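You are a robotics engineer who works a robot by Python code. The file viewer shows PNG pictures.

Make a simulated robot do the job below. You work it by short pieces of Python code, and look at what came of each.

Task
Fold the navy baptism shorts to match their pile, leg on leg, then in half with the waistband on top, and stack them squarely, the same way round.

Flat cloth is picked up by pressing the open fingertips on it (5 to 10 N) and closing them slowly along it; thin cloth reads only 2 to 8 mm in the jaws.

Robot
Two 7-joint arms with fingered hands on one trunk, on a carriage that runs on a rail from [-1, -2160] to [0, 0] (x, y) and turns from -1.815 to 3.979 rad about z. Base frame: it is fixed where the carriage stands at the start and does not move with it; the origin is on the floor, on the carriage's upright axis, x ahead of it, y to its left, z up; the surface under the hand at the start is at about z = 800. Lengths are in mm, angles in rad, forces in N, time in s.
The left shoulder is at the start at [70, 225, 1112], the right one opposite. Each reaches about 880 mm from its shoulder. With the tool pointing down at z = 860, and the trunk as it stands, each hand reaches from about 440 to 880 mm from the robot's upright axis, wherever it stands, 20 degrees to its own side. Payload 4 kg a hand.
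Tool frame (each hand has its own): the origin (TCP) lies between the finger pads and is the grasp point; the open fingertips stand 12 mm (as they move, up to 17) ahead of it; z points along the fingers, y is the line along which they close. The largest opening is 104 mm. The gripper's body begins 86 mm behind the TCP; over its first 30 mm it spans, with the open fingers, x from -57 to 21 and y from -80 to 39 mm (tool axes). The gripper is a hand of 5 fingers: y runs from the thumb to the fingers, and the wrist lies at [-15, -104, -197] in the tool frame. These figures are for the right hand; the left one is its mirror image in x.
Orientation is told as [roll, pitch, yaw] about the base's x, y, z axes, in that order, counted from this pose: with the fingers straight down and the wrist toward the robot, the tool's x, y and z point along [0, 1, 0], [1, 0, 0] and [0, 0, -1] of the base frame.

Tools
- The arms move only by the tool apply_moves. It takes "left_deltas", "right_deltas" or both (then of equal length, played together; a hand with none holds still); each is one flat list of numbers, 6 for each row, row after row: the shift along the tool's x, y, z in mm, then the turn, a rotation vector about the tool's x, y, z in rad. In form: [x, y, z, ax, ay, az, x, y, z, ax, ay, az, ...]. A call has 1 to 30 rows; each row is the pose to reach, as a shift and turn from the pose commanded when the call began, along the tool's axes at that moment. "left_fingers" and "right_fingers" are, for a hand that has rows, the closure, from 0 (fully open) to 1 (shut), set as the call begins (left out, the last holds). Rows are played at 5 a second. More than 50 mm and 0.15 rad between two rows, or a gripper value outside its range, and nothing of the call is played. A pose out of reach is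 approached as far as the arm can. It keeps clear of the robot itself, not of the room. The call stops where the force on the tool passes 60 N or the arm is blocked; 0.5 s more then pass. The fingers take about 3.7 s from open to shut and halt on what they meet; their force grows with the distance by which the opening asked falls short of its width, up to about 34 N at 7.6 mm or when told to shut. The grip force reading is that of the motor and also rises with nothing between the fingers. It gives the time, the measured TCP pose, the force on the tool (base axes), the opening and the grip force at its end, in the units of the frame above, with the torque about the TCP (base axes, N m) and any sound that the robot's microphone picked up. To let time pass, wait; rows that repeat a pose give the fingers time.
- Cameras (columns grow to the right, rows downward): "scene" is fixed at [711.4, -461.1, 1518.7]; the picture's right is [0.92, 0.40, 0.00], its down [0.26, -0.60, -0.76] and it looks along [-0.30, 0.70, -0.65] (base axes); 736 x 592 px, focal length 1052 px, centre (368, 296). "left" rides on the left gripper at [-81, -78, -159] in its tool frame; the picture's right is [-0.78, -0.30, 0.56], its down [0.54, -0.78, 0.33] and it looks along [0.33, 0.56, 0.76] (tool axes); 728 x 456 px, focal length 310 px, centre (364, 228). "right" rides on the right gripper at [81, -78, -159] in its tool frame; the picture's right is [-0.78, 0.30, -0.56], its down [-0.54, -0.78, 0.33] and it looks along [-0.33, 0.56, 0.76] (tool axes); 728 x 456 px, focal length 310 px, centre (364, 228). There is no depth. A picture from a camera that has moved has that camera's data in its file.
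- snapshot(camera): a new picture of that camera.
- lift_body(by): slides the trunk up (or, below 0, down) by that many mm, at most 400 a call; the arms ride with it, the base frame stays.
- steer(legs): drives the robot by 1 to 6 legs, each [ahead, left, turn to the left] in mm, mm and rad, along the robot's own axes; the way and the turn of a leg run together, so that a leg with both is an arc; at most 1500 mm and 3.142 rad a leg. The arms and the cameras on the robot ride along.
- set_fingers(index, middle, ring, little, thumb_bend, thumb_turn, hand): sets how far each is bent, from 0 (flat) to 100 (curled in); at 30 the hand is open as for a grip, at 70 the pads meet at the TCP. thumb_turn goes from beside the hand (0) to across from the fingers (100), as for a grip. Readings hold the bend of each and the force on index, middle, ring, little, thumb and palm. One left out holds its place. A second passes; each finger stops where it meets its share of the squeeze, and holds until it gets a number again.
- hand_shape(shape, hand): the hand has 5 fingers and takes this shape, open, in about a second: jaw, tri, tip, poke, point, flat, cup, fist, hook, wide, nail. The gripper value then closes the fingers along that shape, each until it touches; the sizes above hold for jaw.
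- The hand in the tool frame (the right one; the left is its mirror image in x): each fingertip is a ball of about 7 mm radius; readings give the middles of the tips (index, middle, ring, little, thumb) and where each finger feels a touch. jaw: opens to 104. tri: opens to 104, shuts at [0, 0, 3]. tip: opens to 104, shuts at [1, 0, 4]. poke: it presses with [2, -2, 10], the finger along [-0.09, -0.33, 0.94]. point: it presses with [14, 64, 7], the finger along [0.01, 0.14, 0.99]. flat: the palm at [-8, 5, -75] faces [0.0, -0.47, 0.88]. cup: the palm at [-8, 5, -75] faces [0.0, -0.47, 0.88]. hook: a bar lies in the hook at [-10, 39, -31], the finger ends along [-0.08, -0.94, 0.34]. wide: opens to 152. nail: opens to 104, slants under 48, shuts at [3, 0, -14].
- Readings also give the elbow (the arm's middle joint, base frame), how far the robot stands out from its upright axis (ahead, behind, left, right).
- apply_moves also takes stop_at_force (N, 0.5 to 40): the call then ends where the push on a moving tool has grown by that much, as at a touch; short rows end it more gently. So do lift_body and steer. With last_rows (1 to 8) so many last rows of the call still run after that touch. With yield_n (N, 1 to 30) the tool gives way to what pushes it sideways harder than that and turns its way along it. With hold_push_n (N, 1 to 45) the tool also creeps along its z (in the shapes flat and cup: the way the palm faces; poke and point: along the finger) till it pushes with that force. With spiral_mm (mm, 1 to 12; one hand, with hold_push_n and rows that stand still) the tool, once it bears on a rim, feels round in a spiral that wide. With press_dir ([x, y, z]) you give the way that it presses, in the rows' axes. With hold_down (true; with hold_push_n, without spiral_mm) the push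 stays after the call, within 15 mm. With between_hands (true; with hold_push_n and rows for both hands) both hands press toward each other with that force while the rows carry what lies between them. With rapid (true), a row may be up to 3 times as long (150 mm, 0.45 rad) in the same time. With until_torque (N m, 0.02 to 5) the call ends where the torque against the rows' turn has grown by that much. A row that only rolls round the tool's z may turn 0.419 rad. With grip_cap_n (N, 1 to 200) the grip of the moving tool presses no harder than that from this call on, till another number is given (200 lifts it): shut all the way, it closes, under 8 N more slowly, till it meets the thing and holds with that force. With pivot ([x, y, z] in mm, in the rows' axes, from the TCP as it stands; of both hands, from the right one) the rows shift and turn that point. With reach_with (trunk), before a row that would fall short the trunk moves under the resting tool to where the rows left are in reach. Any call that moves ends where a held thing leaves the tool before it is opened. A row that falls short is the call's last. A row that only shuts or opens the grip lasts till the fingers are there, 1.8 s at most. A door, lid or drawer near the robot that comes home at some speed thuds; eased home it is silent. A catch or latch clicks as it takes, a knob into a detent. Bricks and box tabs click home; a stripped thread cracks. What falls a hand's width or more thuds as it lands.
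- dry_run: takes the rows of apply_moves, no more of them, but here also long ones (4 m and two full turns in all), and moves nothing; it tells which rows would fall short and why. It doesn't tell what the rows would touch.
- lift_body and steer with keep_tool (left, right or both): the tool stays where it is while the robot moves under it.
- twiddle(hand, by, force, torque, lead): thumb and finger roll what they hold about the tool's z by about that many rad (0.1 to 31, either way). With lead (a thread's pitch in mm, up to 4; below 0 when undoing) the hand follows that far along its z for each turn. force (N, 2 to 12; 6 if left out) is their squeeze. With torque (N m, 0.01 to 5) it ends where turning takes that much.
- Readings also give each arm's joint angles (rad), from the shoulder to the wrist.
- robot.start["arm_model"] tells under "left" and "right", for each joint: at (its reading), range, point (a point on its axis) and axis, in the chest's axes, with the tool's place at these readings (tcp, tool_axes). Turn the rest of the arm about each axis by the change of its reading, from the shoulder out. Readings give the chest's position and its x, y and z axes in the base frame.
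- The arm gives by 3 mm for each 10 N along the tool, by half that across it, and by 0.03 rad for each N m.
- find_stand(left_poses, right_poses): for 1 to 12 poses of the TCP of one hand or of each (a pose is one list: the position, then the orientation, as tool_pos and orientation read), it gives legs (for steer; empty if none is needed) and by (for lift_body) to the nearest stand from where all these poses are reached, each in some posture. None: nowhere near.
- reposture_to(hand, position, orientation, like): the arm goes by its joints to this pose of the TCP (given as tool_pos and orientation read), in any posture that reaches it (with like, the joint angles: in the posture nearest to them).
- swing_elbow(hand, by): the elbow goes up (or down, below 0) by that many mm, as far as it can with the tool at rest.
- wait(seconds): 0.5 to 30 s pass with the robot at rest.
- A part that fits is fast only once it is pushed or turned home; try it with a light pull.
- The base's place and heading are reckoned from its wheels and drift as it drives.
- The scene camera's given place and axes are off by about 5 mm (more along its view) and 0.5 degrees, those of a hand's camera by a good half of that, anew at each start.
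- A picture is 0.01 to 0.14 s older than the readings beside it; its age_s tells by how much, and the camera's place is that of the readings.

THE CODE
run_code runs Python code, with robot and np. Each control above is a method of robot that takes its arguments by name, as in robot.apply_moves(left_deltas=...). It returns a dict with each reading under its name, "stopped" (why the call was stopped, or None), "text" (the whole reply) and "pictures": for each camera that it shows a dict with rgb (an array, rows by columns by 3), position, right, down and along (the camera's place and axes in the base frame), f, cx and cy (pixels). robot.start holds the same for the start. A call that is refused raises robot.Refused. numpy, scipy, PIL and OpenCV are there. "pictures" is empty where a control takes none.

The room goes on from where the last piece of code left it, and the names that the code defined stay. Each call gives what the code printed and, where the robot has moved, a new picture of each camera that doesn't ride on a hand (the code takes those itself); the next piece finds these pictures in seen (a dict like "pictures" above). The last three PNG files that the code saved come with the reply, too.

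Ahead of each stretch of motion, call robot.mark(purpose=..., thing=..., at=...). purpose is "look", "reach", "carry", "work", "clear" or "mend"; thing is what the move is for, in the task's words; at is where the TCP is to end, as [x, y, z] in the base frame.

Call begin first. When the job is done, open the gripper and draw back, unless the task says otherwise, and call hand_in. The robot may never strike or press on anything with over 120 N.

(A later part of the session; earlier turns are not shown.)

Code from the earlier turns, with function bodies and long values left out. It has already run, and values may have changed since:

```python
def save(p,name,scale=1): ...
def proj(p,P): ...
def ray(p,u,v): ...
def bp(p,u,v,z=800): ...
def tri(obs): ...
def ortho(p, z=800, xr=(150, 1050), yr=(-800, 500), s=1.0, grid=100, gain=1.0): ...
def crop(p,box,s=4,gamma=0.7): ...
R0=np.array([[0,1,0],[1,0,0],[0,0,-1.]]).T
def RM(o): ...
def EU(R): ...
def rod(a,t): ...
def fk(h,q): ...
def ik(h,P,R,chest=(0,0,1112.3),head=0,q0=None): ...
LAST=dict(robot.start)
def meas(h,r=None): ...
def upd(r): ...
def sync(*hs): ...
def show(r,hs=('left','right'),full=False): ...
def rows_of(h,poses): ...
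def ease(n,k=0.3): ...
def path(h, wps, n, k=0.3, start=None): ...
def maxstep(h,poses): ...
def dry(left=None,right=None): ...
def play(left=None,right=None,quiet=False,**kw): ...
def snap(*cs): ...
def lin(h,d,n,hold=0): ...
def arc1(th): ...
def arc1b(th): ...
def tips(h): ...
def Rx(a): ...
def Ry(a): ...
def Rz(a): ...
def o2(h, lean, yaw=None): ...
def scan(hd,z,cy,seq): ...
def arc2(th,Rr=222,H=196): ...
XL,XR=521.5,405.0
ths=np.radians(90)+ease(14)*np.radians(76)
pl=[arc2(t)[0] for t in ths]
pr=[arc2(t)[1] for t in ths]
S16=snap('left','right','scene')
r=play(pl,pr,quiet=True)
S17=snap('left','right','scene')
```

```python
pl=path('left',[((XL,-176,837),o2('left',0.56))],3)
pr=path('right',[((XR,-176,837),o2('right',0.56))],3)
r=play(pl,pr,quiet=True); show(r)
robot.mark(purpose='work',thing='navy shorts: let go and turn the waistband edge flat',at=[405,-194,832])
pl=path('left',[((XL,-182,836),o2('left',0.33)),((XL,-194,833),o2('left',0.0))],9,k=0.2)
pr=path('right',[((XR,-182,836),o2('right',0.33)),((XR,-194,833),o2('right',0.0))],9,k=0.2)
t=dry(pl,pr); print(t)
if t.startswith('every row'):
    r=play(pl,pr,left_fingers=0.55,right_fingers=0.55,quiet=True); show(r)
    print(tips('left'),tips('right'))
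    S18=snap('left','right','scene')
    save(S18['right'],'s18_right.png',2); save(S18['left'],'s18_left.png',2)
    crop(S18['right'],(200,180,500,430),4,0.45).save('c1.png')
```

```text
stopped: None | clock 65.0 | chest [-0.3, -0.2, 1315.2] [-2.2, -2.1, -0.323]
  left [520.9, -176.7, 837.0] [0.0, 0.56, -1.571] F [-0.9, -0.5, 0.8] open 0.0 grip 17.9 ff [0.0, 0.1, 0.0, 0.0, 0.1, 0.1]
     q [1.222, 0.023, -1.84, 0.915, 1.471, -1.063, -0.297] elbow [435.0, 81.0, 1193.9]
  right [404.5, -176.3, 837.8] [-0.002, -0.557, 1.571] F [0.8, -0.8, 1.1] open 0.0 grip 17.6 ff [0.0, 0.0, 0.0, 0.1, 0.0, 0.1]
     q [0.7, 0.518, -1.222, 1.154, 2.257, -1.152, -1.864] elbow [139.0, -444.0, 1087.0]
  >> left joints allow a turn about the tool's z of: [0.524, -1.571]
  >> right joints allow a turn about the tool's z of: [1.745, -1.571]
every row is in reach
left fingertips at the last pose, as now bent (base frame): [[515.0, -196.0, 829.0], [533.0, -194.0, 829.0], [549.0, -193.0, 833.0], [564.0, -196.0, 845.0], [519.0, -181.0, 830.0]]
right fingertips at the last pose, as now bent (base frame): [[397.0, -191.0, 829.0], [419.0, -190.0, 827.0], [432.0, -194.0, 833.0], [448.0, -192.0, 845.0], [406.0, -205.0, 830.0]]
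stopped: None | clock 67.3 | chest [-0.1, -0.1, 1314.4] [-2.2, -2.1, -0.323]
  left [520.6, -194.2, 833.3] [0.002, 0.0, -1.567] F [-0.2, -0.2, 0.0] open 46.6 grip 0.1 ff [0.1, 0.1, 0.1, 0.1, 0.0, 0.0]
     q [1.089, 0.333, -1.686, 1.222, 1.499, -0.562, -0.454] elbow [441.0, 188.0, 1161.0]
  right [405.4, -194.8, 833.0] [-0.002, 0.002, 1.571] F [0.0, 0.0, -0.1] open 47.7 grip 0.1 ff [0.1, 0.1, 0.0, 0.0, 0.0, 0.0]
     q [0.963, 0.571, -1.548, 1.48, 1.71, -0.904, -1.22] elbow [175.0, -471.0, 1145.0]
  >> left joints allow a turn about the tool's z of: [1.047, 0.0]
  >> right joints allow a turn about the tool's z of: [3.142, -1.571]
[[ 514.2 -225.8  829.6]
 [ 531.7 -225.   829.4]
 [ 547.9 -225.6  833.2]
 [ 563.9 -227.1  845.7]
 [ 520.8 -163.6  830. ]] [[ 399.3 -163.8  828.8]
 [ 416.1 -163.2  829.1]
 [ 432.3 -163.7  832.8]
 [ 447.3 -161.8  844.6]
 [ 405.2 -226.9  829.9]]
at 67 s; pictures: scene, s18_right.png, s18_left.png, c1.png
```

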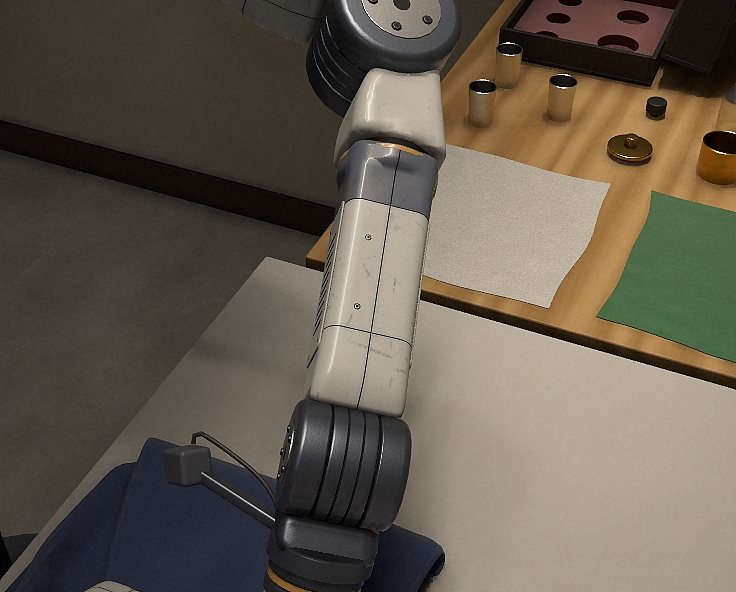

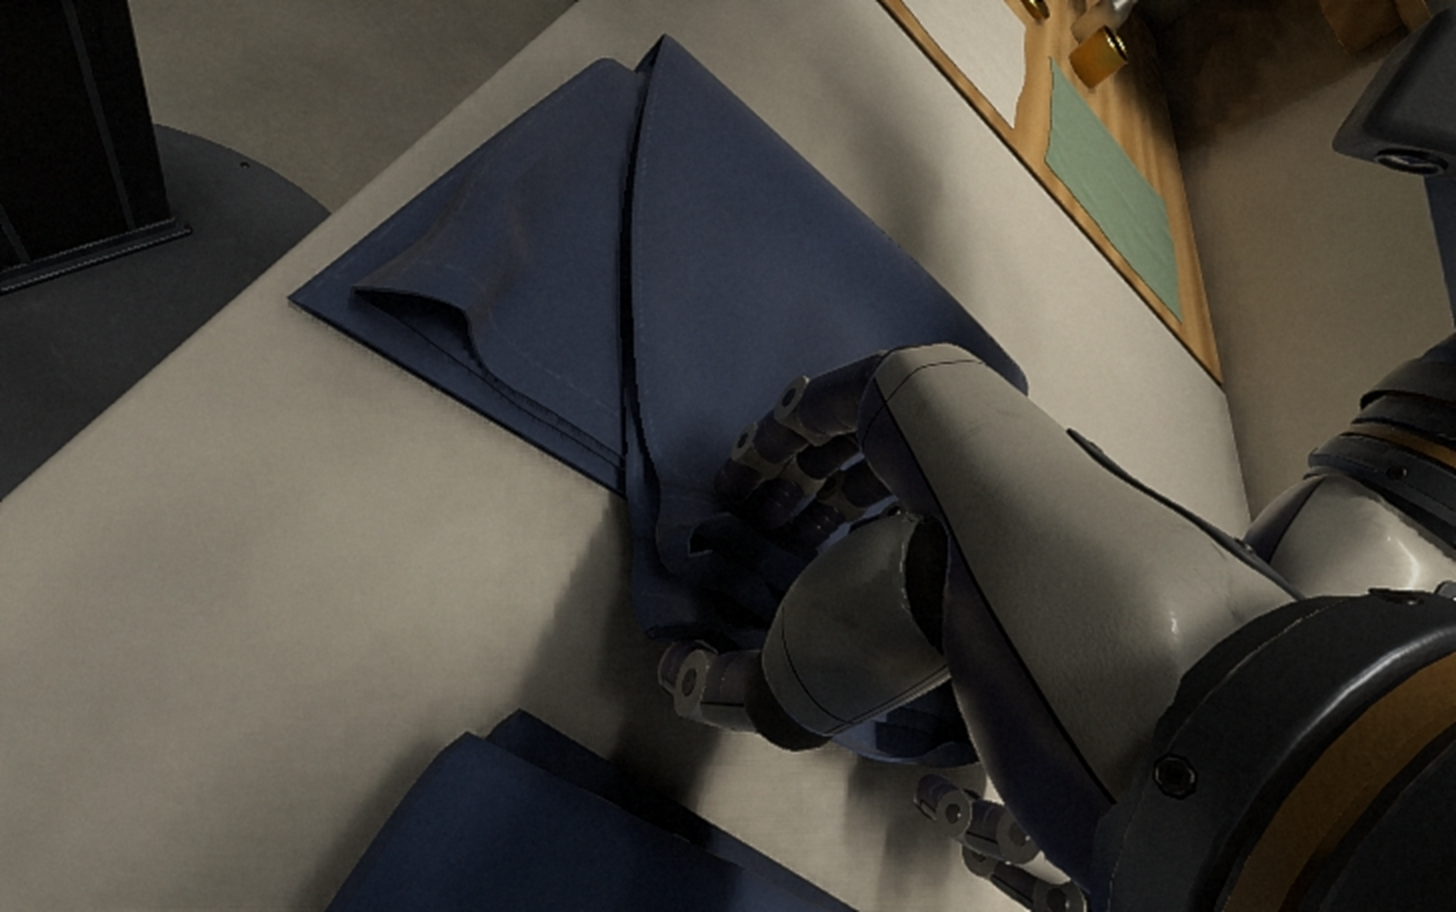

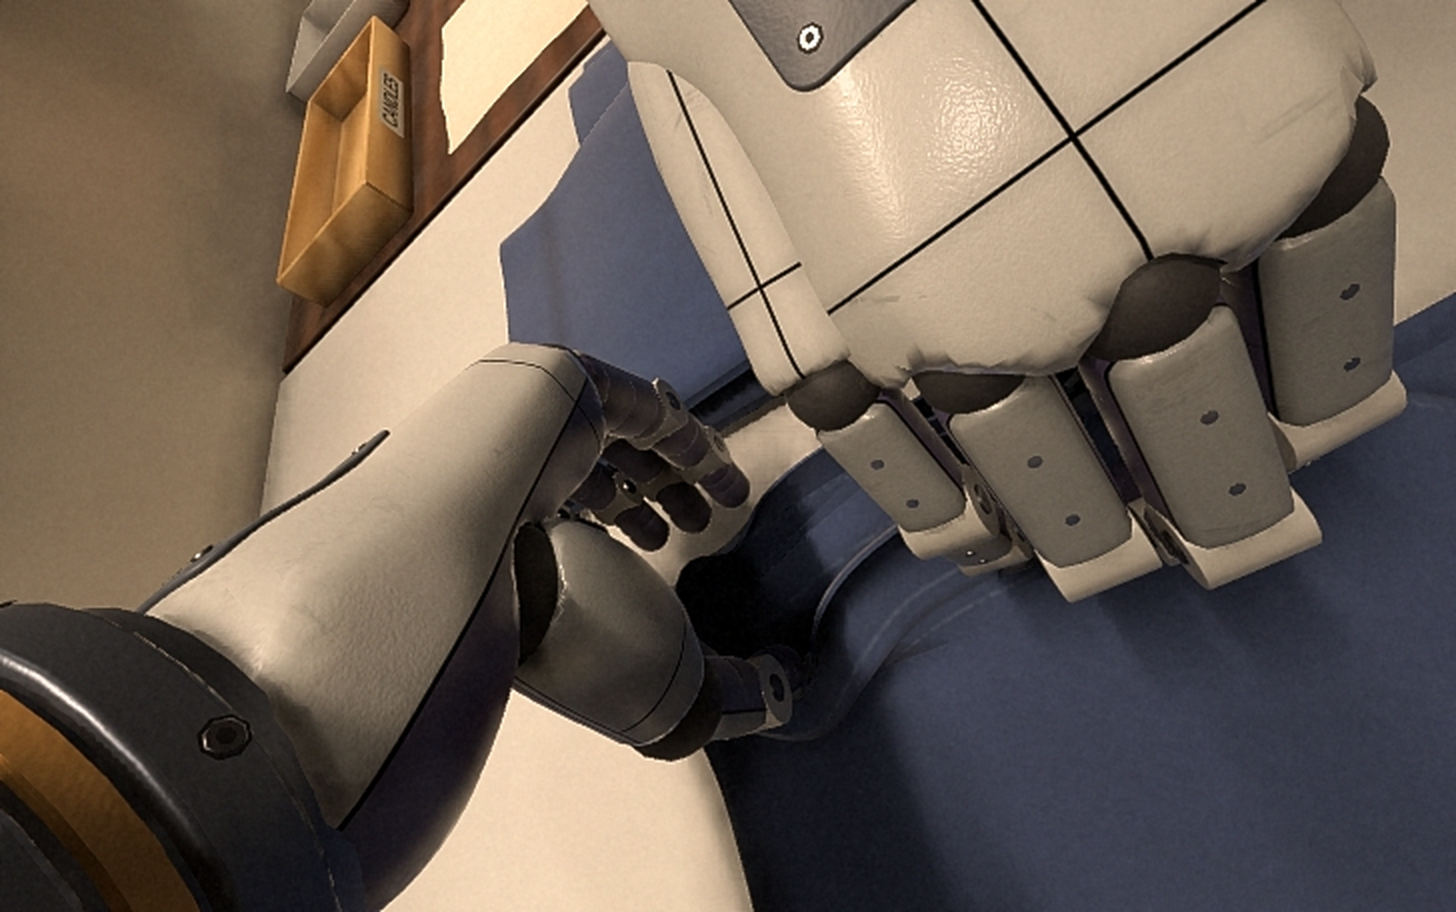

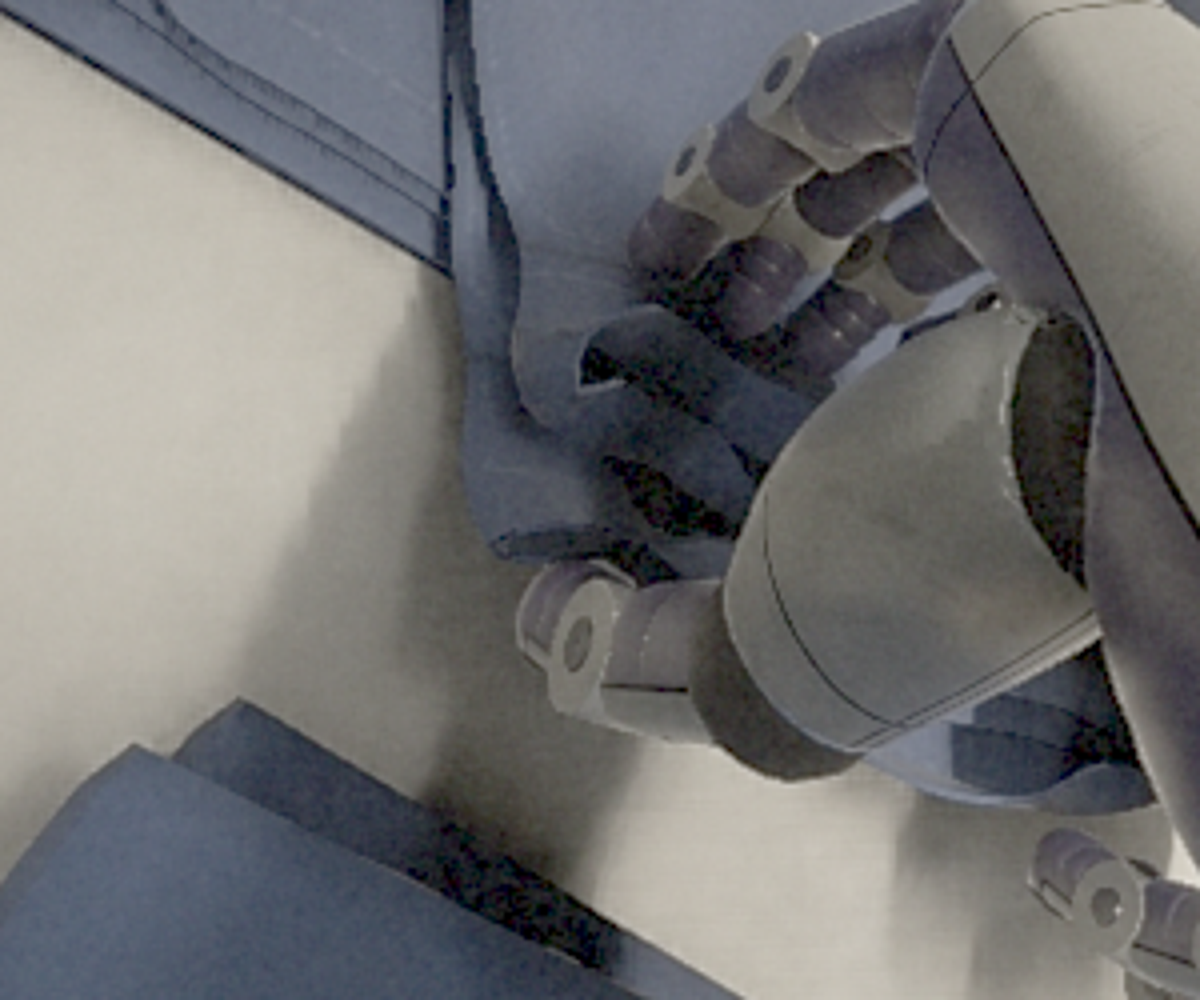

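```python
crop(S18['left'],(310,200,530,420),6,0.4).save('c1.png')
crop(S17['left'],(310,200,530,420),6,0.4).save('c2.png')
crop(S18['right'],(390,320,530,456),8,0.4).save('c3.png')
for P in [(521,-164,830),(521,-164,822),(521,-150,822),(521,-140,822),(521,-180,830),(521,-200,810),(566,-160,820),(566,-200,815),(480,-170,825)]:
    print(P,np.round((proj(S18['left'],P)[0]-[310,200])*6))
```

```text
(521, -164, 830) [461. 800.]
(521, -164, 822) [502. 805.]
(521, -150, 822) [553. 949.]
(521, -140, 822) [ 592. 1059.]
(521, -180, 830) [408. 645.]
(521, -200, 810) [444. 508.]
(566, -160, 820) [ 183. 1018.]
(566, -200, 815) [126. 675.]
(480, -170, 825) [824. 555.]
at 67 s; pictures: c1.png, c2.png, c3.png
```

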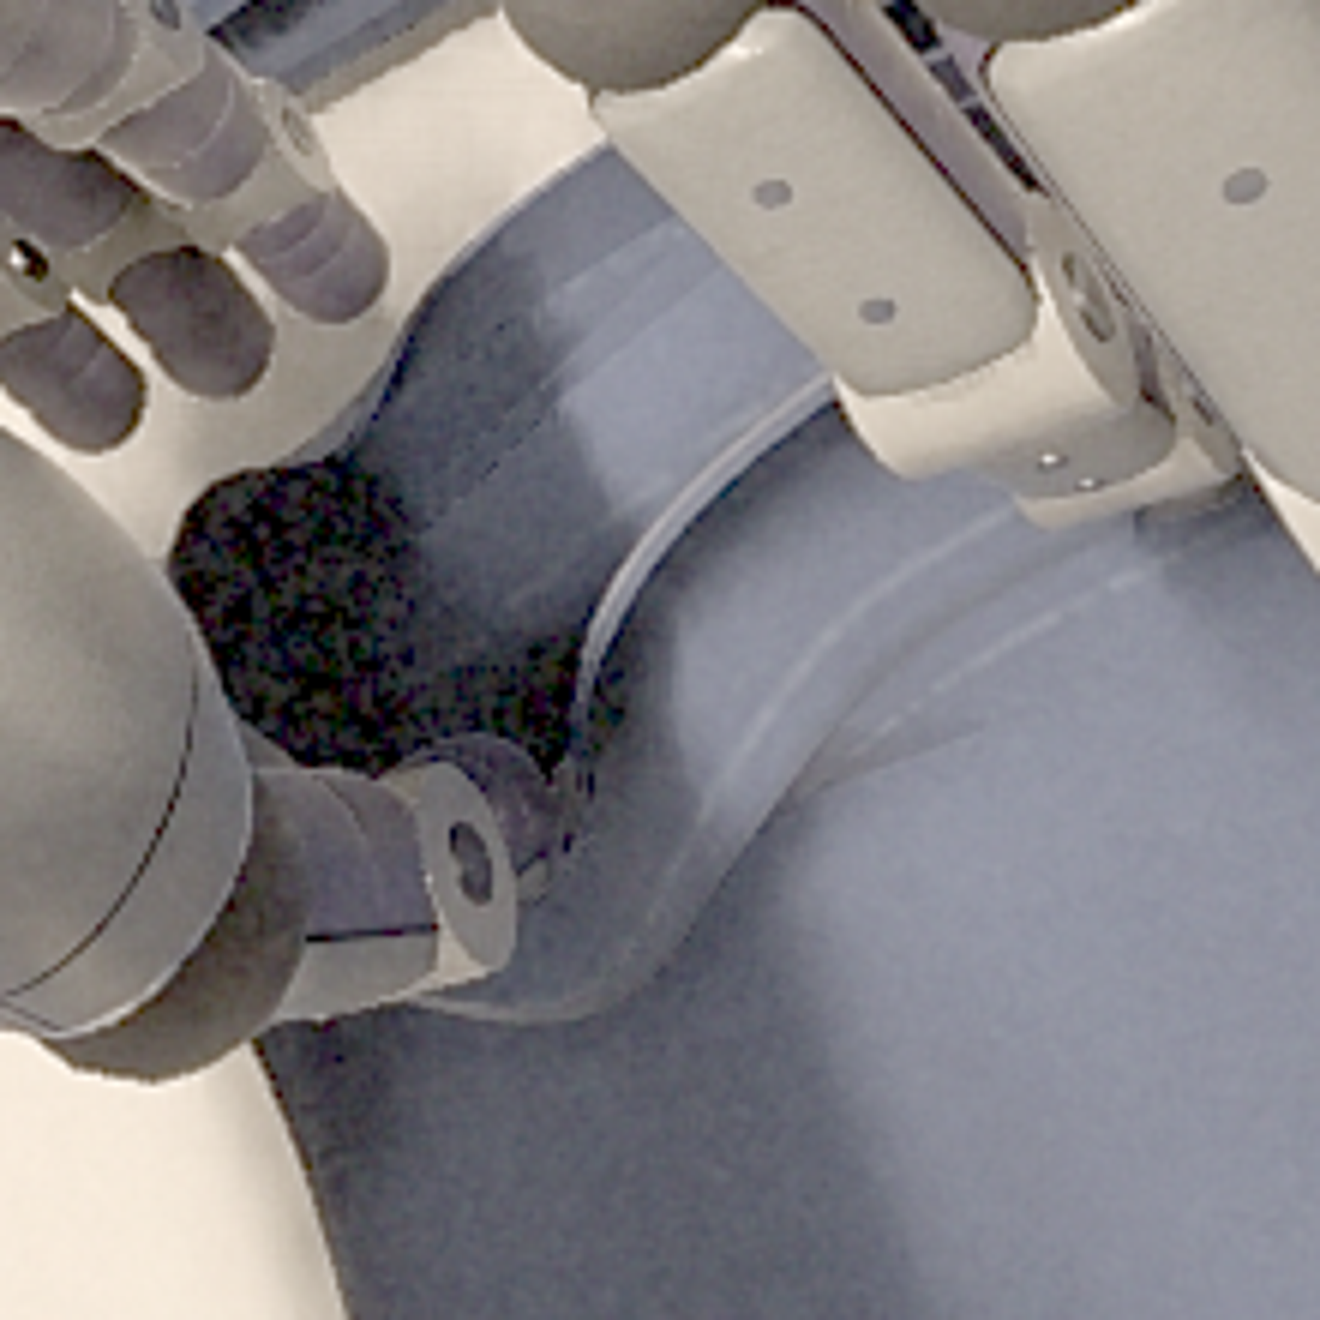

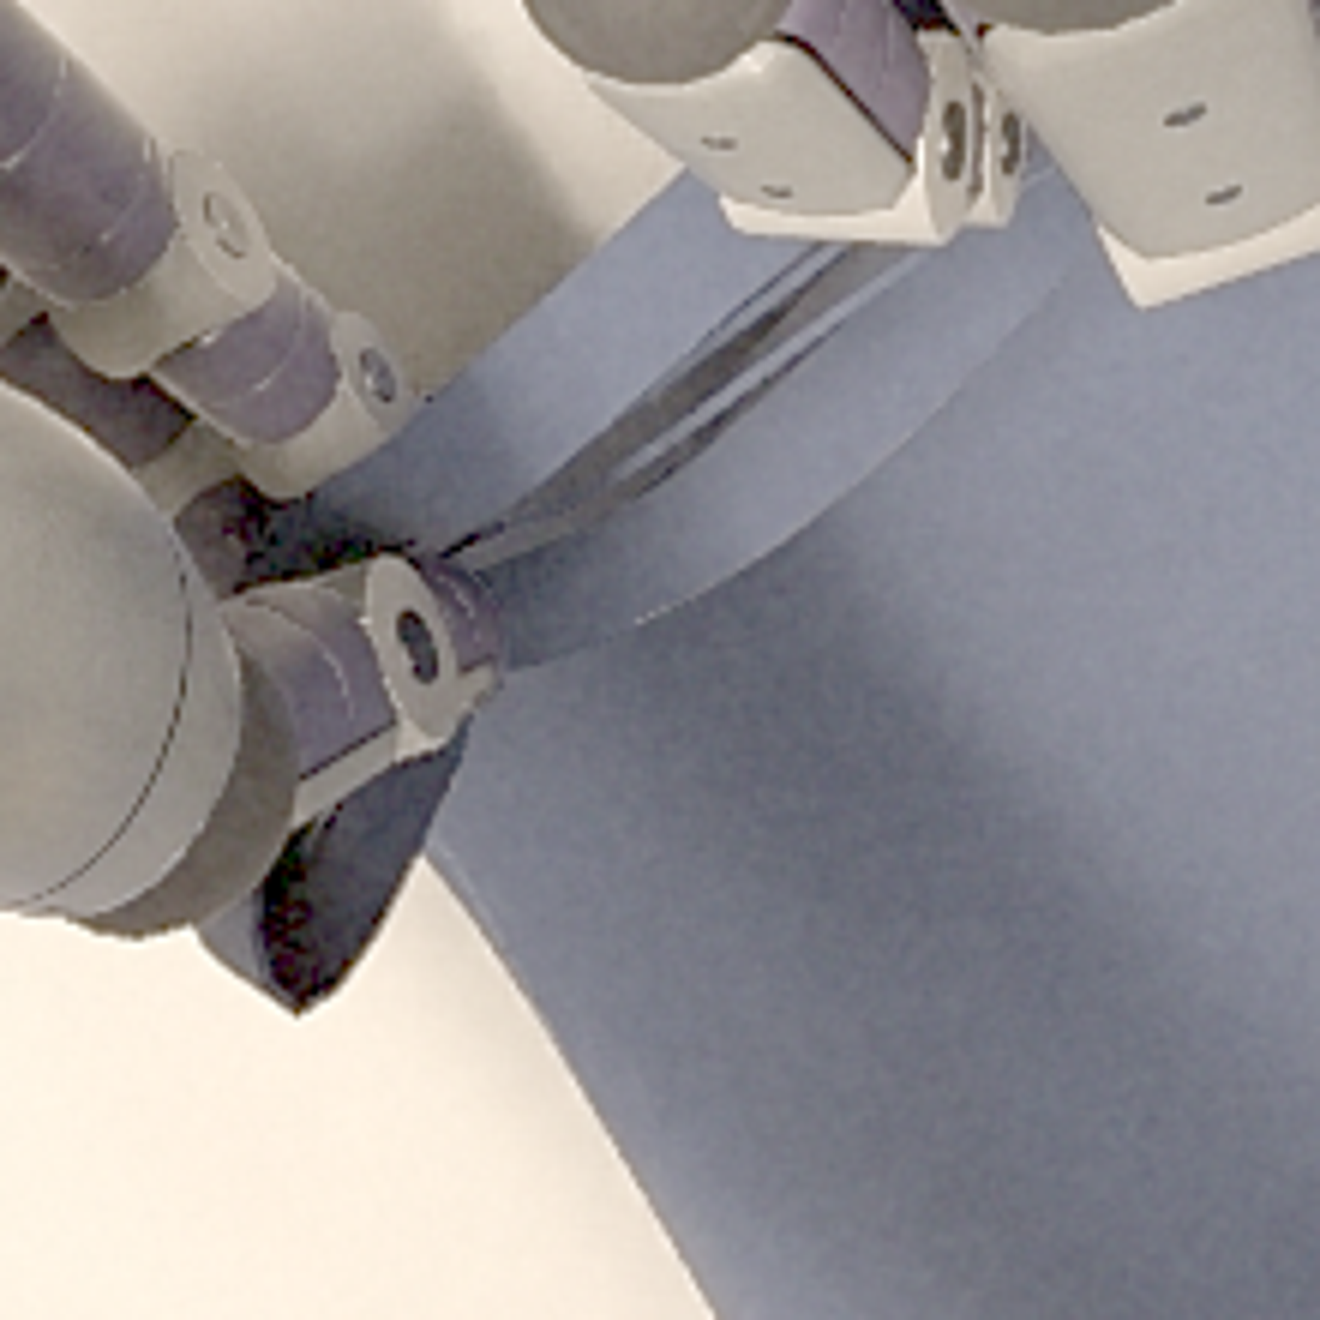

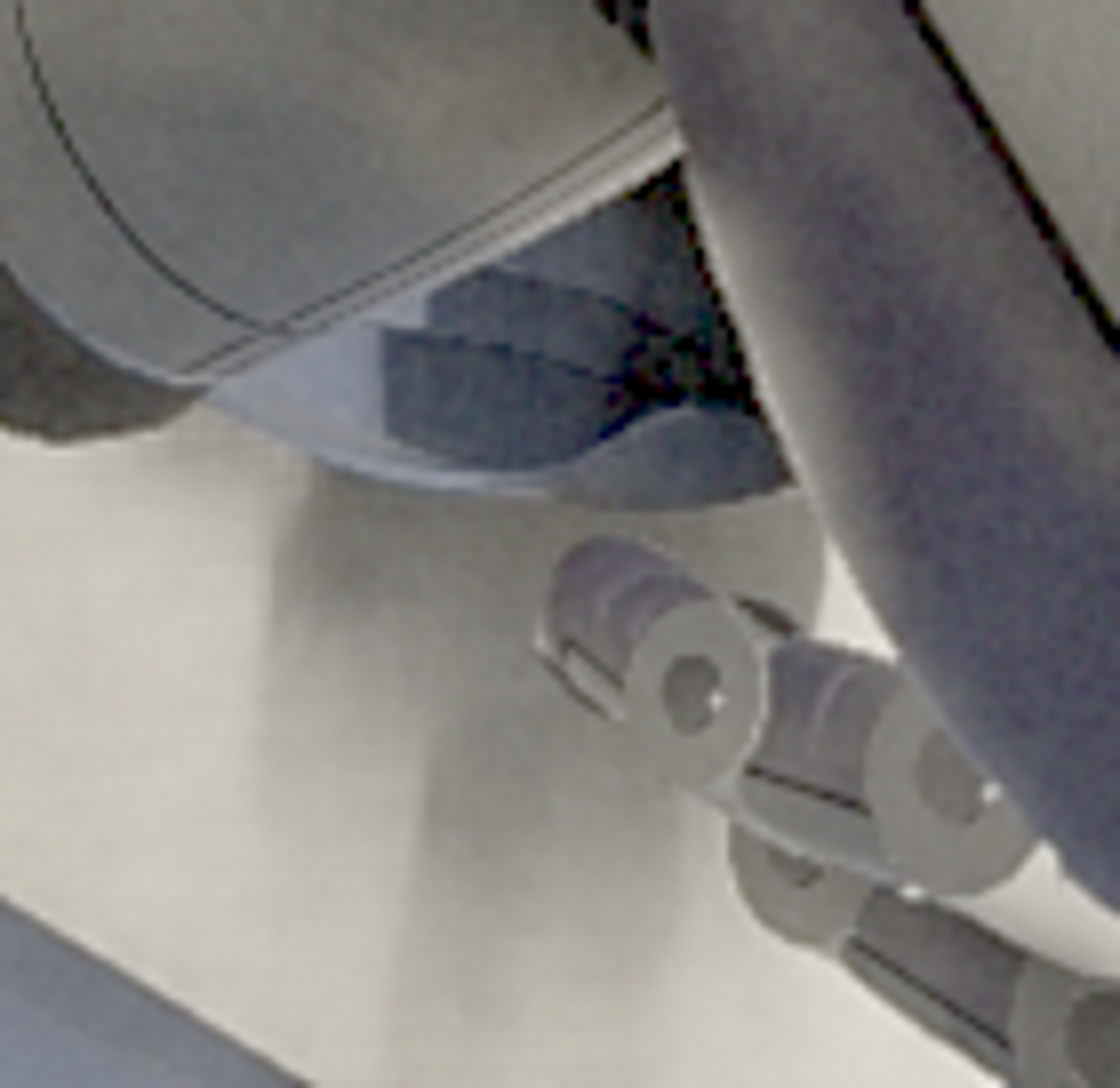

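```python
robot.mark(purpose='work',thing='navy shorts: smooth the waistband edge outward',at=[405,-245,855])
pl=path('left',[((XL,-215,837),o2('left',-0.1)),((XL,-236,848),o2('left',-0.12)),((XL,-242,868),o2('left',-0.12))],9,k=0.2)
pr=path('right',[((XR-3,-212,830),o2('right',-0.12)),((XR-3,-240,834),o2('right',-0.15)),((XR-3,-250,866),o2('right',-0.12))],9,k=0.2)
t=dry(pl,pr); print(t)
if t.startswith('every row'):
    r=play(pl,pr,quiet=True); show(r)
    S19=snap('left','right','scene')
    save(S19['right'],'s19_right.png',2); save(S19['left'],'s19_left.png',2)
    crop(S19['right'],(200,120,500,370),4,0.45).save('c1.png')
```

```text
every row is in reach
left fingertips at the last pose, as now bent (base frame): [[515.0, -273.0, 868.0], [532.0, -273.0, 868.0], [548.0, -273.0, 872.0], [564.0, -273.0, 884.0], [521.0, -212.0, 861.0]]
right fingertips at the last pose, as now bent (base frame): [[396.0, -220.0, 858.0], [413.0, -220.0, 858.0], [429.0, -219.0, 862.0], [444.0, -216.0, 874.0], [402.0, -282.0, 867.0]]
stopped: None | clock 69.6 | chest [0.1, -0.1, 1315.1] [-2.2, -2.1, -0.323]
  left [521.5, -241.7, 868.0] [0.002, -0.12, -1.569] F [-0.1, 0.3, -0.4] open 46.6 grip 0.0 ff [0.1, 0.0, 0.0, 0.0, 0.0, 0.0]
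     q [1.101, 0.284, -1.635, 1.199, 1.567, -0.513, -0.508] elbow [442.0, 171.0, 1164.0]
  right [401.8, -250.5, 865.7] [0.0, 0.122, 1.572] F [-0.3, 0.1, -0.2] open 48.5 grip 0.3 ff [0.0, 0.1, 0.0, 0.0, 0.1, 0.0]
     q [1.065, 0.672, -1.578, 1.574, 1.658, -0.984, -1.143] elbow [165.0, -498.0, 1180.0]
  >> left joints allow a turn about the tool's z of: [1.047, 0.0]
  >> right joints allow a turn about the tool's z of: [3.142, -1.571]
at 70 s; pictures: scene, s19_right.png, s19_left.png, c1.png
```

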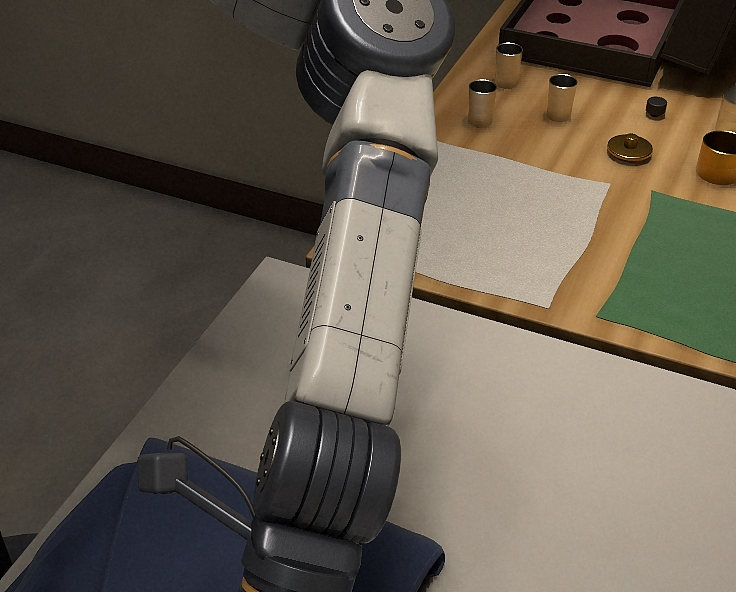

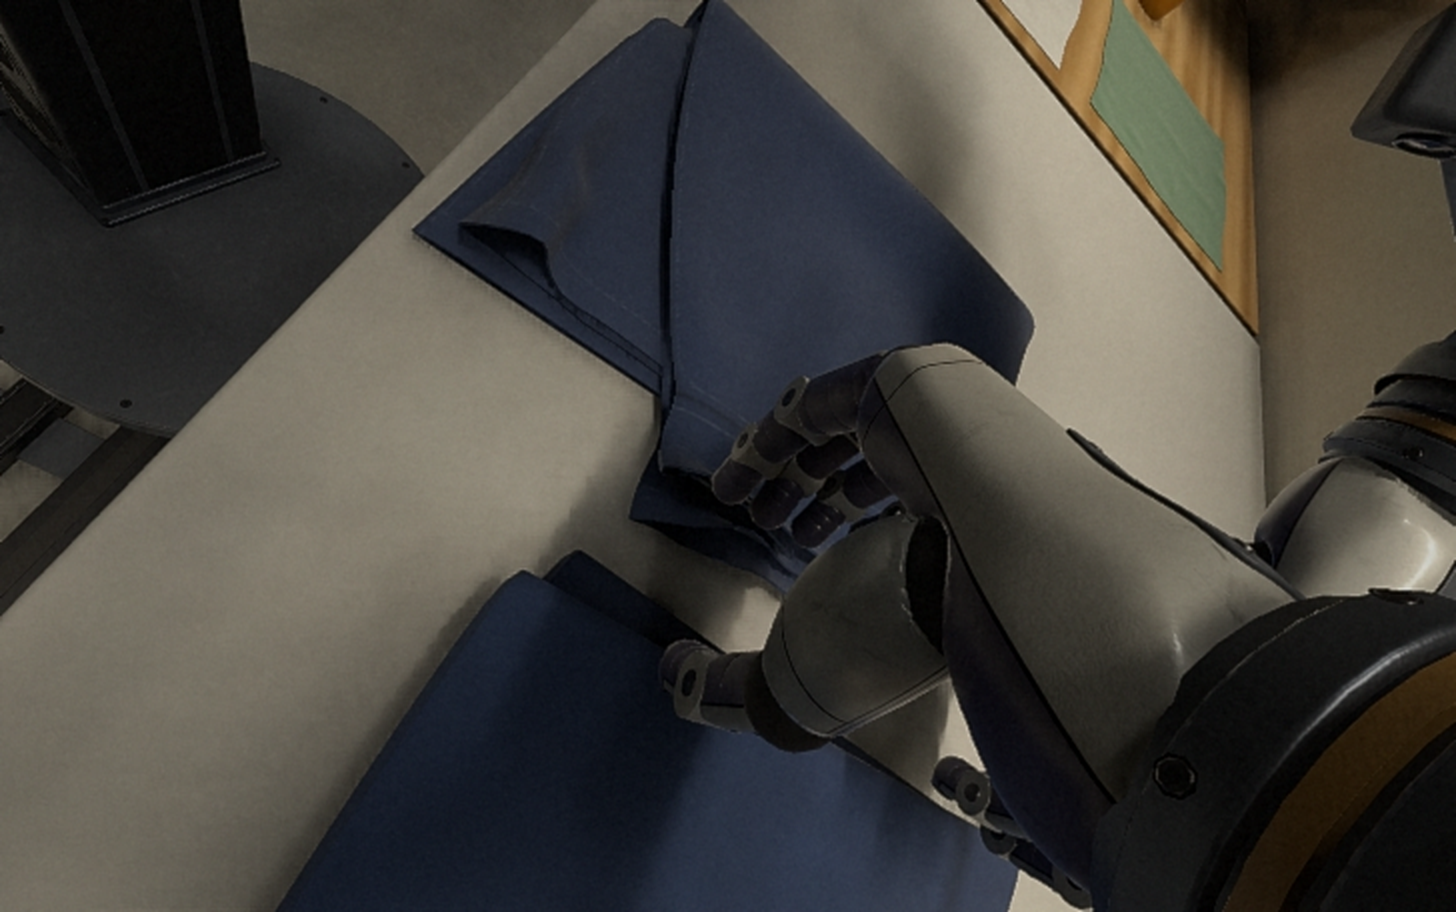

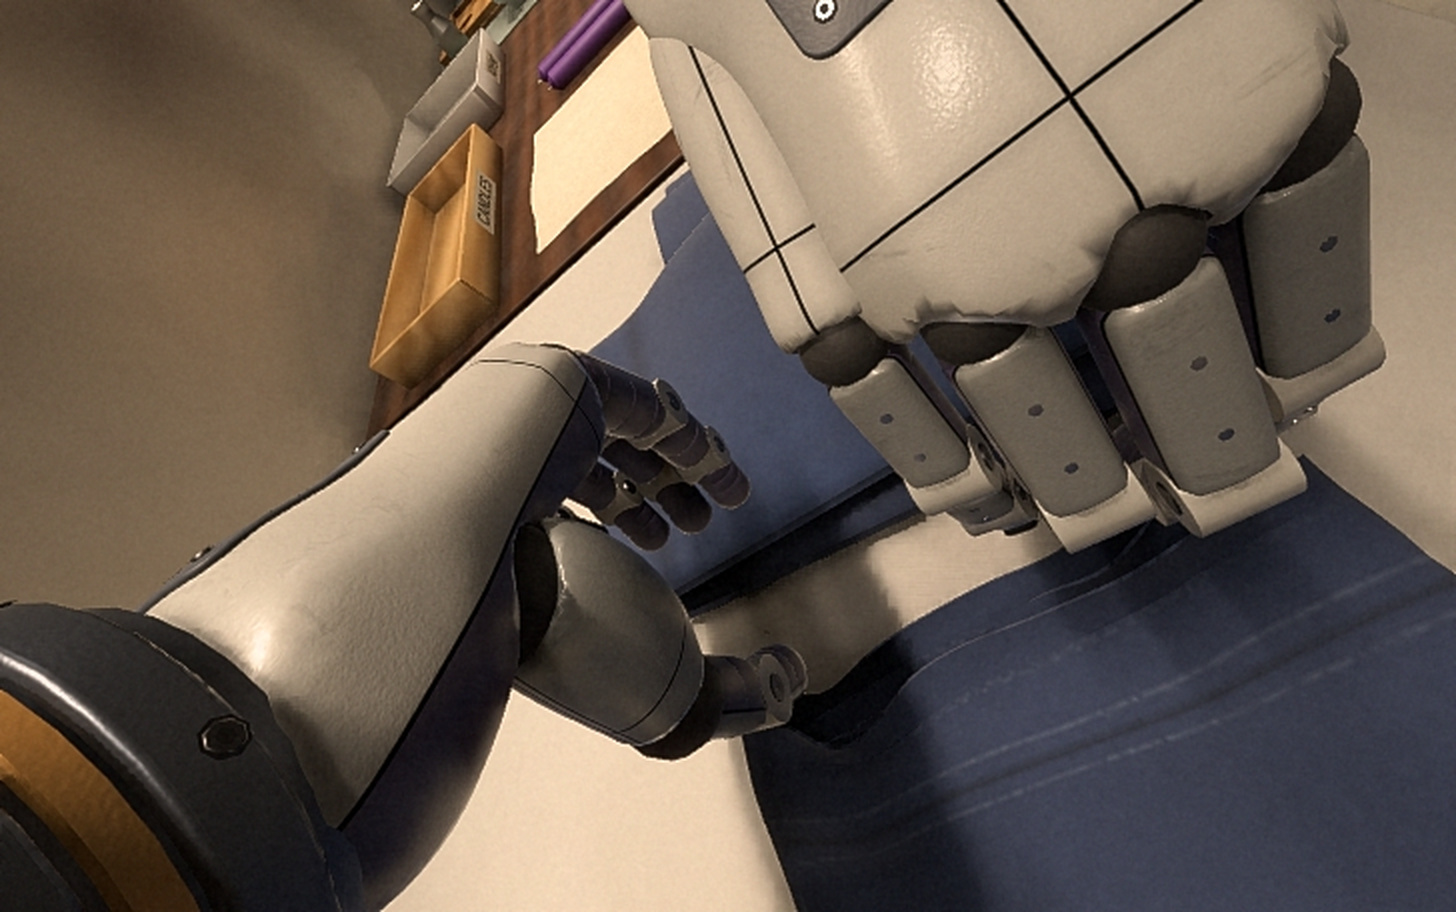

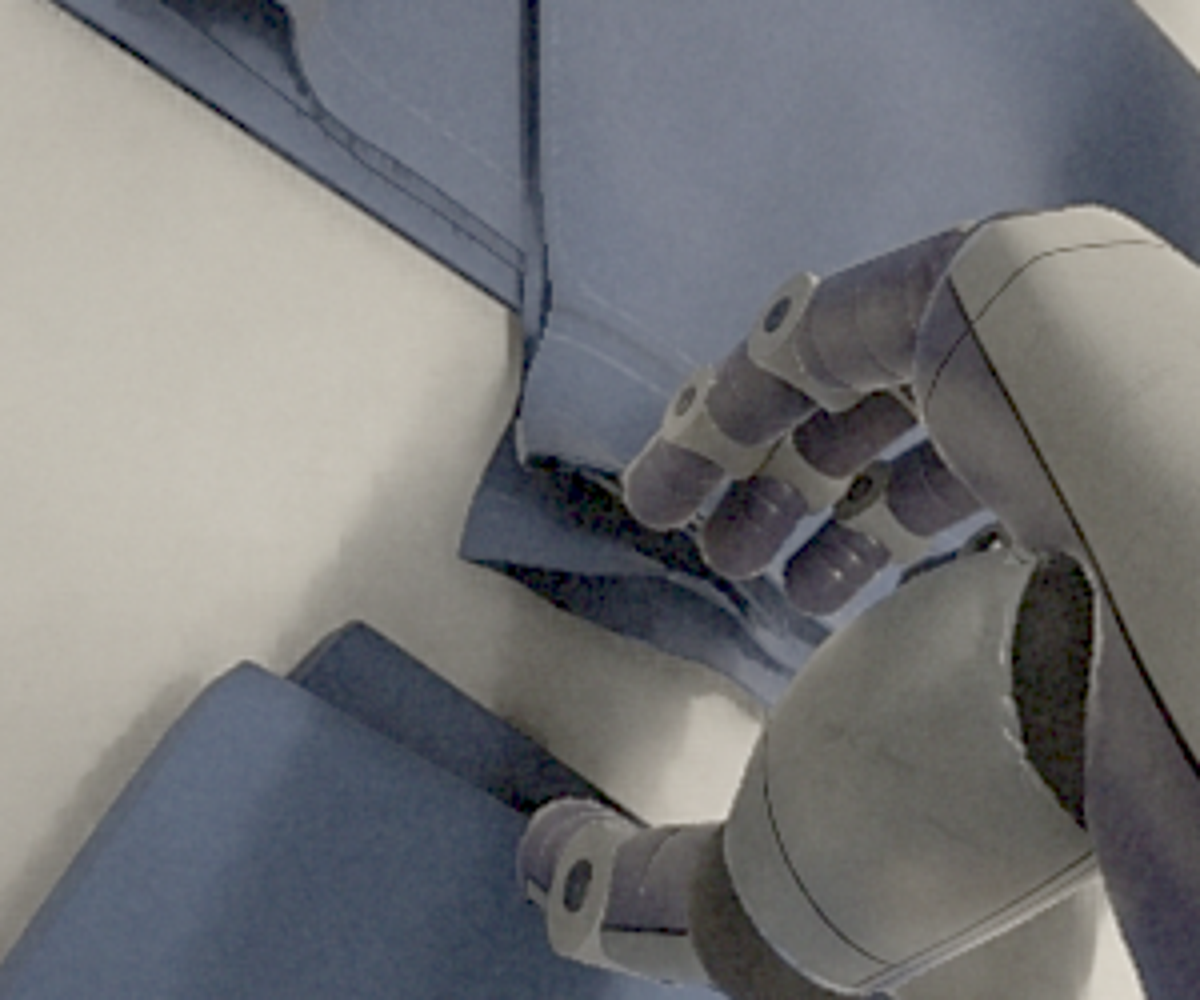

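```python
qR=np.array(LAST['right_joint angles']); qL=np.array(LAST['left_joint angles'])
def oy(yaw,pit=0): return Rz(yaw)@Ry(pit)@R0
# walk the right wrist round first, so the IK seed follows
def seedwalk(z,hd):
    q=qR
    for s in np.linspace(0,1,8):
        q,e,_=ik('right',(402-80*s,-250+265*s,900),oy(1.57-2.5*s),(0,0,z),hd,q)
    return q
for z in (1315,1380,1440):
    q0=seedwalk(z,-0.32)
    scan(-0.32,z,0,[('right',q0,[((325,14,818),oy(y,-0.15)) for y in (-0.9,-1.1,-1.3,-1.5)]),
       ('right',q0,[((330,-60,940),oy(-1.1,-0.1)),((370,-200,1080),oy(-0.8,0)),((480,-400,1085),oy(-0.2,0))]),
       ('left',qL,[((528,14,818),oy(-1.57,-0.15)),((528,-60,940),oy(-1.57,-0.1)),((560,-140,1080),oy(-1.27,0)),((600,-240,1085),oy(-0.67,0))])])
print('place')
for hd,z,cy in [(-0.32,1380,0),(-0.32,1380,-250),(-0.32,1440,-300),(0,1380,-400),(-0.32,1380,-150)]:
    q0=seedwalk(1380,-0.32)
    scan(hd,z,cy,[('left',qL,[((620,-325,1070),oy(-0.08,0)),((500,-315,950),oy(-0.08,-0.3)),((385,-305,840),oy(-0.08,-0.3))]),
                  ('right',q0,[((604,-520,1070),oy(0.39,0)),((484,-510,950),oy(0.39,-0.3)),((369,-500,840),oy(0.39,-0.3))])])
```

```text
-0.32 1315 0
     ('right', [0, 0, 8, 28], ['0.17/j2', '0.08/j2', '0.04/j2', '0.04/j6'])
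     ('right', [0, 12, 0], ['0.04/j6', '0.04/j2', '0.15/j6'])
     ('left', [0, 0, 0, 0], ['0.95/j5', '0.81/j4', '0.82/j4', '0.66/j2'])
-0.32 1380 0
     ('right', [0, 0, 0, 12], ['0.15/j2', '0.05/j2', '0.04/j2', '0.04/j2'])
     ('right', [0, 0, 0], ['0.04/j6', '0.04/j6', '0.35/j6'])
     ('left', [0, 0, 0, 0], ['0.90/j5', '0.94/j4', '0.86/j4', '0.62/j2'])
-0.32 1440 0
     ('right', [0, 1, 14, 25], ['0.04/j2', '0.04/j2', '0.04/j2', '0.04/j2'])
     ('right', [0, 0, 0], ['0.15/j2', '0.16/j6', '0.57/j6'])
     ('left', [0, 0, 0, 0], ['0.86/j5', '1.07/j2', '0.93/j4', '0.58/j2'])
place
-0.32 1380 0
     ('left', [0, 0, 0], ['0.15/j2', '0.12/j2', '0.04/j2'])
     ('right', [0, 0, 0], ['0.66/j6', '0.73/j2', '0.69/j2'])
-0.32 1380 -250
     ('left', [0, 0, 0], ['0.55/j6', '0.42/j6', '0.37/j6'])
     ('right', [0, 0, 0], ['0.50/j2', '0.65/j2', '0.76/j2'])
-0.32 1440 -300
     ('left', [0, 0, 0], ['0.69/j6', '0.58/j6', '0.53/j6'])
     ('right', [0, 0, 0], ['0.48/j2', '0.68/j2', '0.79/j2'])
0 1380 -400
     ('left', [0, 0, 0], ['0.75/j6', '0.56/j4', '0.65/j4'])
     ('right', [0, 0, 0], ['0.48/j6', '0.50/j4', '0.60/j2'])
-0.32 1380 -150
     ('left', [0, 0, 0], ['0.57/j6', '0.40/j6', '0.34/j6'])
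     ('right', [0, 0, 0], ['0.63/j6', '0.81/j2', '0.86/j2'])
at 70 s; pictures: none, as the robot has not moved
```

```python
robot.mark(purpose='reach',thing='fold edge of the folded navy shorts',at=[325,14,870])
r=upd(robot.lift_body(by=45)); sync(); show(r)
YR=-0.97
pl=path('left',[((530,-60,915),oy(-1.571,-0.13)),((530,14,872),oy(-1.571,-0.15))],13); pl+= [pl[-1]]*8
pr=path('right',[((350,-130,915),oy(0.3,0)),((326,-10,900),oy(-0.75,-0.12)),((325,14,872),oy(YR,-0.15))],21,k=0.15)
t=dry(pl,pr); print(t,maxstep('right',pr))
```

```text
stopped: None | clock 70.8 | chest [0.4, -0.3, 1359.8] [-2.2, -2.1, -0.323]
  left [521.4, -242.0, 912.5] [0.0, -0.12, -1.571] F [-0.1, 0.2, -0.3] open 46.6 grip 0.1 ff [0.0, 0.0, 0.0, 0.0, 0.0, 0.0]
     q [1.103, 0.284, -1.639, 1.199, 1.573, -0.511, -0.508] elbow [442.0, 170.0, 1209.0]
  right [401.9, -250.4, 910.2] [0.0, 0.122, 1.571] F [0.1, 0.0, 0.0] open 48.5 grip 0.1 ff [0.1, 0.1, 0.0, 0.1, 0.0, 0.1]
     q [1.079, 0.67, -1.599, 1.574, 1.669, -0.974, -1.145] elbow [167.0, -499.0, 1228.0]
right hand would fall short: row 20, 21 (row 20: the arm would meet the robot's body; short by 18.0 mm and 0.105 rad; the last pose is in reach with the trunk moved by -500.0 mm; with reach_with the robot looks for a place from which the rows are in reach)
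left fingertips at the last pose, as now bent (base frame): [[524.0, -17.0, 873.0], [541.0, -17.0, 873.0], [557.0, -17.0, 877.0], [573.0, -17.0, 889.0], [530.0, 44.0, 865.0]]
right fingertips at the last pose, as now bent (base frame): [[347.0, -8.0, 874.0], [333.0, -18.0, 874.0], [320.0, -26.0, 878.0], [308.0, -35.0, 890.0], [307.0, 40.0, 866.0]] (np.float64(16.798272394391407), 0.13641542414880461)
at 71 s; pictures: scene
```

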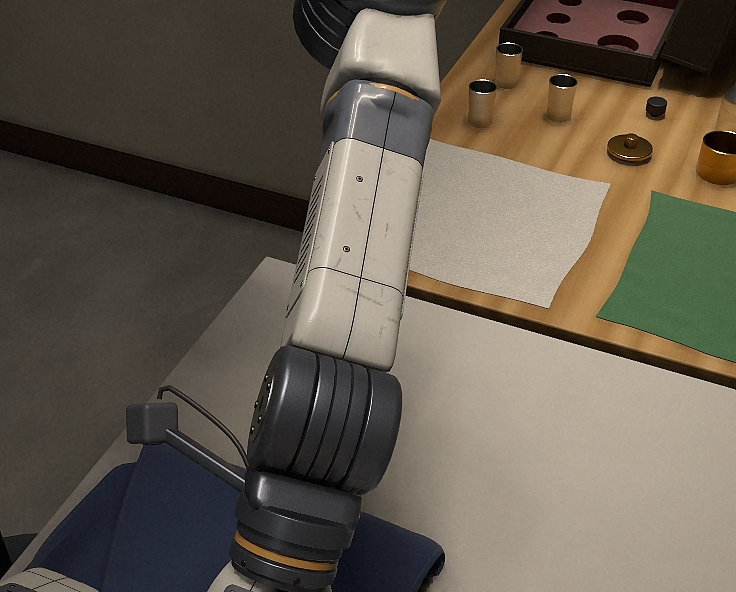

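```python
def first(t): return t.split('\n')[0]
for x,yaw,pit in [(325,-0.6,-0.15),(325,-0.75,-0.15),(340,-0.75,-0.15),(340,-0.85,-0.15),(325,-0.45,-0.15)]:
    pr=path('right',[((350,-130,915),oy(0.45,0)),((x,0,880),oy(yaw+0.1,-0.12)),((x,14,818),oy(yaw,pit))],22,k=0.15)
    print(x,yaw,first(dry(None,pr)))
for yaw in (-0.97,-1.2,-1.5):
    print(yaw,robot.find_stand(left_poses=[[530,14,818,*map(float,EU(oy(-1.571,-0.15)))]],right_poses=[[330,14,818,*map(float,EU(oy(yaw,-0.15)))],[330,-40,900,*map(float,EU(oy(yaw,-0.1)))]])['text'])
```

```text
325 -0.6 every row is in reach
325 -0.75 right hand would fall short: row 22 (row 22: the arm would meet the robot's body; short by 10.0 mm and 0.017 rad; the last pose is in reach with the trunk moved by -500.0 mm; with reach_with the robot looks for a place from which the rows are in reach)
340 -0.75 right hand would fall short: row 21, 22 (row 21: the arm would meet the robot's body; short by 9.0 mm and 0.017 rad; the last pose is in reach with the trunk moved by -350.0 mm; with reach_with the robot looks for a place from which the rows are in reach)
340 -0.85 right hand would fall short: row 20, 21, 22 (row 20: the arm would meet the robot's body; short by 9.0 mm and 0.017 rad; the last pose is in reach with the trunk moved by -450.0 mm; with reach_with the robot looks for a place from which the rows are in reach)
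325 -0.45 every row is in reach
-0.97 legs: [[0.0, 0.0, 0.262]]
by: -300.0
-1.2 legs: [[0.0, 0.0, 0.262]]
by: -200.0
-1.5 legs: [[0.0, 0.0, 0.262]]
by: -200.0
at 71 s; pictures: scene
```

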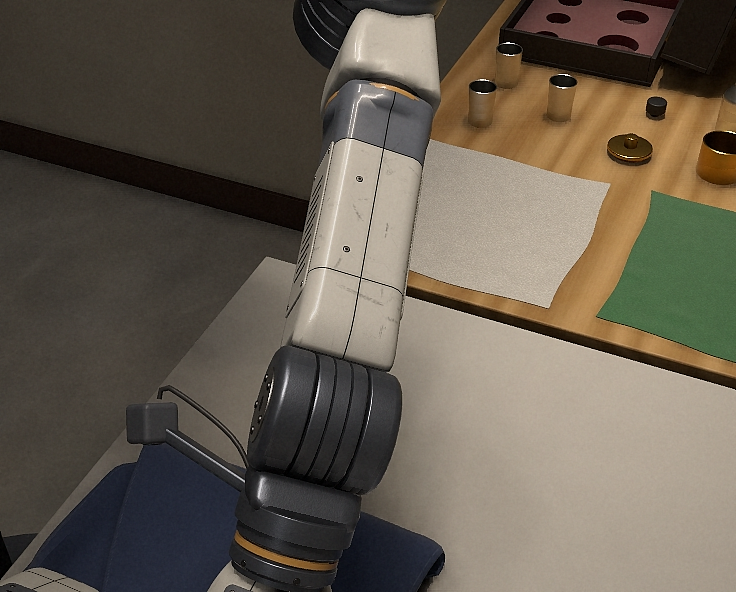

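```python
def emu(poses,dh,dz,dy=0):
    return [(Rz(-dh)@(np.array(P,float)-[0,dy,0])-[0,0,dz],Rz(-dh)@R) for P,R in poses]
def short(t):
    l=first(t)
    return 'OK' if l.startswith('every') else l[:130]
for dh in (0.25,0.45,0.65):
  for dz in (0,-100,-200):
    res=[]
    for yaw in (-1.0,-1.25,-1.5):
        wr=[((350,-130,915),oy(0.45,0)),((330,-60,900),oy(-0.5,0)),((328,0,880),oy(yaw+0.1,-0.12)),((328,14,818),oy(yaw,-0.15)),((328,-40,900),oy(yaw,-0.1))]
        pr=path('right',emu(wr,dh,dz),24,k=0.01)
        t=first(dry(None,pr))
        res.append('OK' if t.startswith('every') else t.split('(')[0][-22:]+t.split(':')[2][:75])
    print(round(-0.32+dh,2),1360+dz,res)
```

```text
-0.07 1360 ['OK', "ow 20, 21, 22, 23, 24  the arm would meet the robot's body; short by 7.0 mm and 0.07 rad; the las", "short: row 19, 21, 22  the arm would meet the robot's body; short by 7.0 mm and 0.087 rad; anothe"]
-0.07 1260 ['all short: row 23, 24  joint 6, 7 at its end (1 is at the shoulder); short by 22.0 mm and 0.017 r', '9, 20, 21, 22, 23, 24  joint 6, 7 at its end (1 is at the shoulder); short by 4.0 mm and 0.035 ra', 'short: row 18, 19, 20  joint 6, 7 at its end (1 is at the shoulder); short by 4.0 mm and 0.07 rad']
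-0.07 1160 ['9, 20, 21, 22, 23, 24  joint 4 at its end (1 is at the shoulder); short by 9.0 mm and 0.105 rad; ', '9, 20, 21, 22, 23, 24  joint 4 at its end (1 is at the shoulder); short by 6.0 mm and 0.052 rad; ', '5, 16, 17, 18, 19, 20  joint 4 at its end (1 is at the shoulder); short by 11.0 mm and 0.122 rad;']
0.13 1360 ['OK', 'OK', 'OK']
0.13 1260 ['9, 20, 21, 22, 23, 24  joint 4 at its end (1 is at the shoulder); short by 8.0 mm and 0.157 rad; ', '6, 17, 18, 19, 20, 21  joint 4 at its end (1 is at the shoulder); short by 6.0 mm and 0.087 rad; ', '4, 15, 16, 17, 18, 19  joint 4 at its end (1 is at the shoulder); short by 3.0 mm and 0.035 rad; ']
0.13 1160 ['9, 20, 21, 22, 23, 24  joint 4 at its end (1 is at the shoulder); short by 19.0 mm and 0.157 rad;', '6, 17, 18, 19, 20, 21  joint 4 at its end (1 is at the shoulder); short by 11.0 mm and 0.087 rad;', '4, 15, 16, 17, 18, 19  joint 4 at its end (1 is at the shoulder); short by 19.0 mm and 0.157 rad;']
0.33 1360 ['OK', 'OK', 'OK']
0.33 1260 ['6, 17, 18, 19, 20, 21  joint 4 at its end (1 is at the shoulder); short by 14.0 mm and 0.157 rad;', '5, 16, 17, 18, 19, 20  joint 4 at its end (1 is at the shoulder); short by 9.0 mm and 0.087 rad; ', '4, 15, 16, 17, 18, 19  joint 4 at its end (1 is at the shoulder); short by 15.0 mm and 0.175 rad;']
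0.33 1160 ['6, 17, 18, 19, 20, 21  joint 4 at its end (1 is at the shoulder); short by 17.0 mm and 0.105 rad;', '5, 16, 17, 18, 19, 20  joint 4 at its end (1 is at the shoulder); short by 3.0 mm and 0.017 rad; ', '4, 15, 16, 17, 18, 19  joint 4 at its end (1 is at the shoulder); short by 13.0 mm and 0.07 rad; ']
at 71 s; pictures: scene
```

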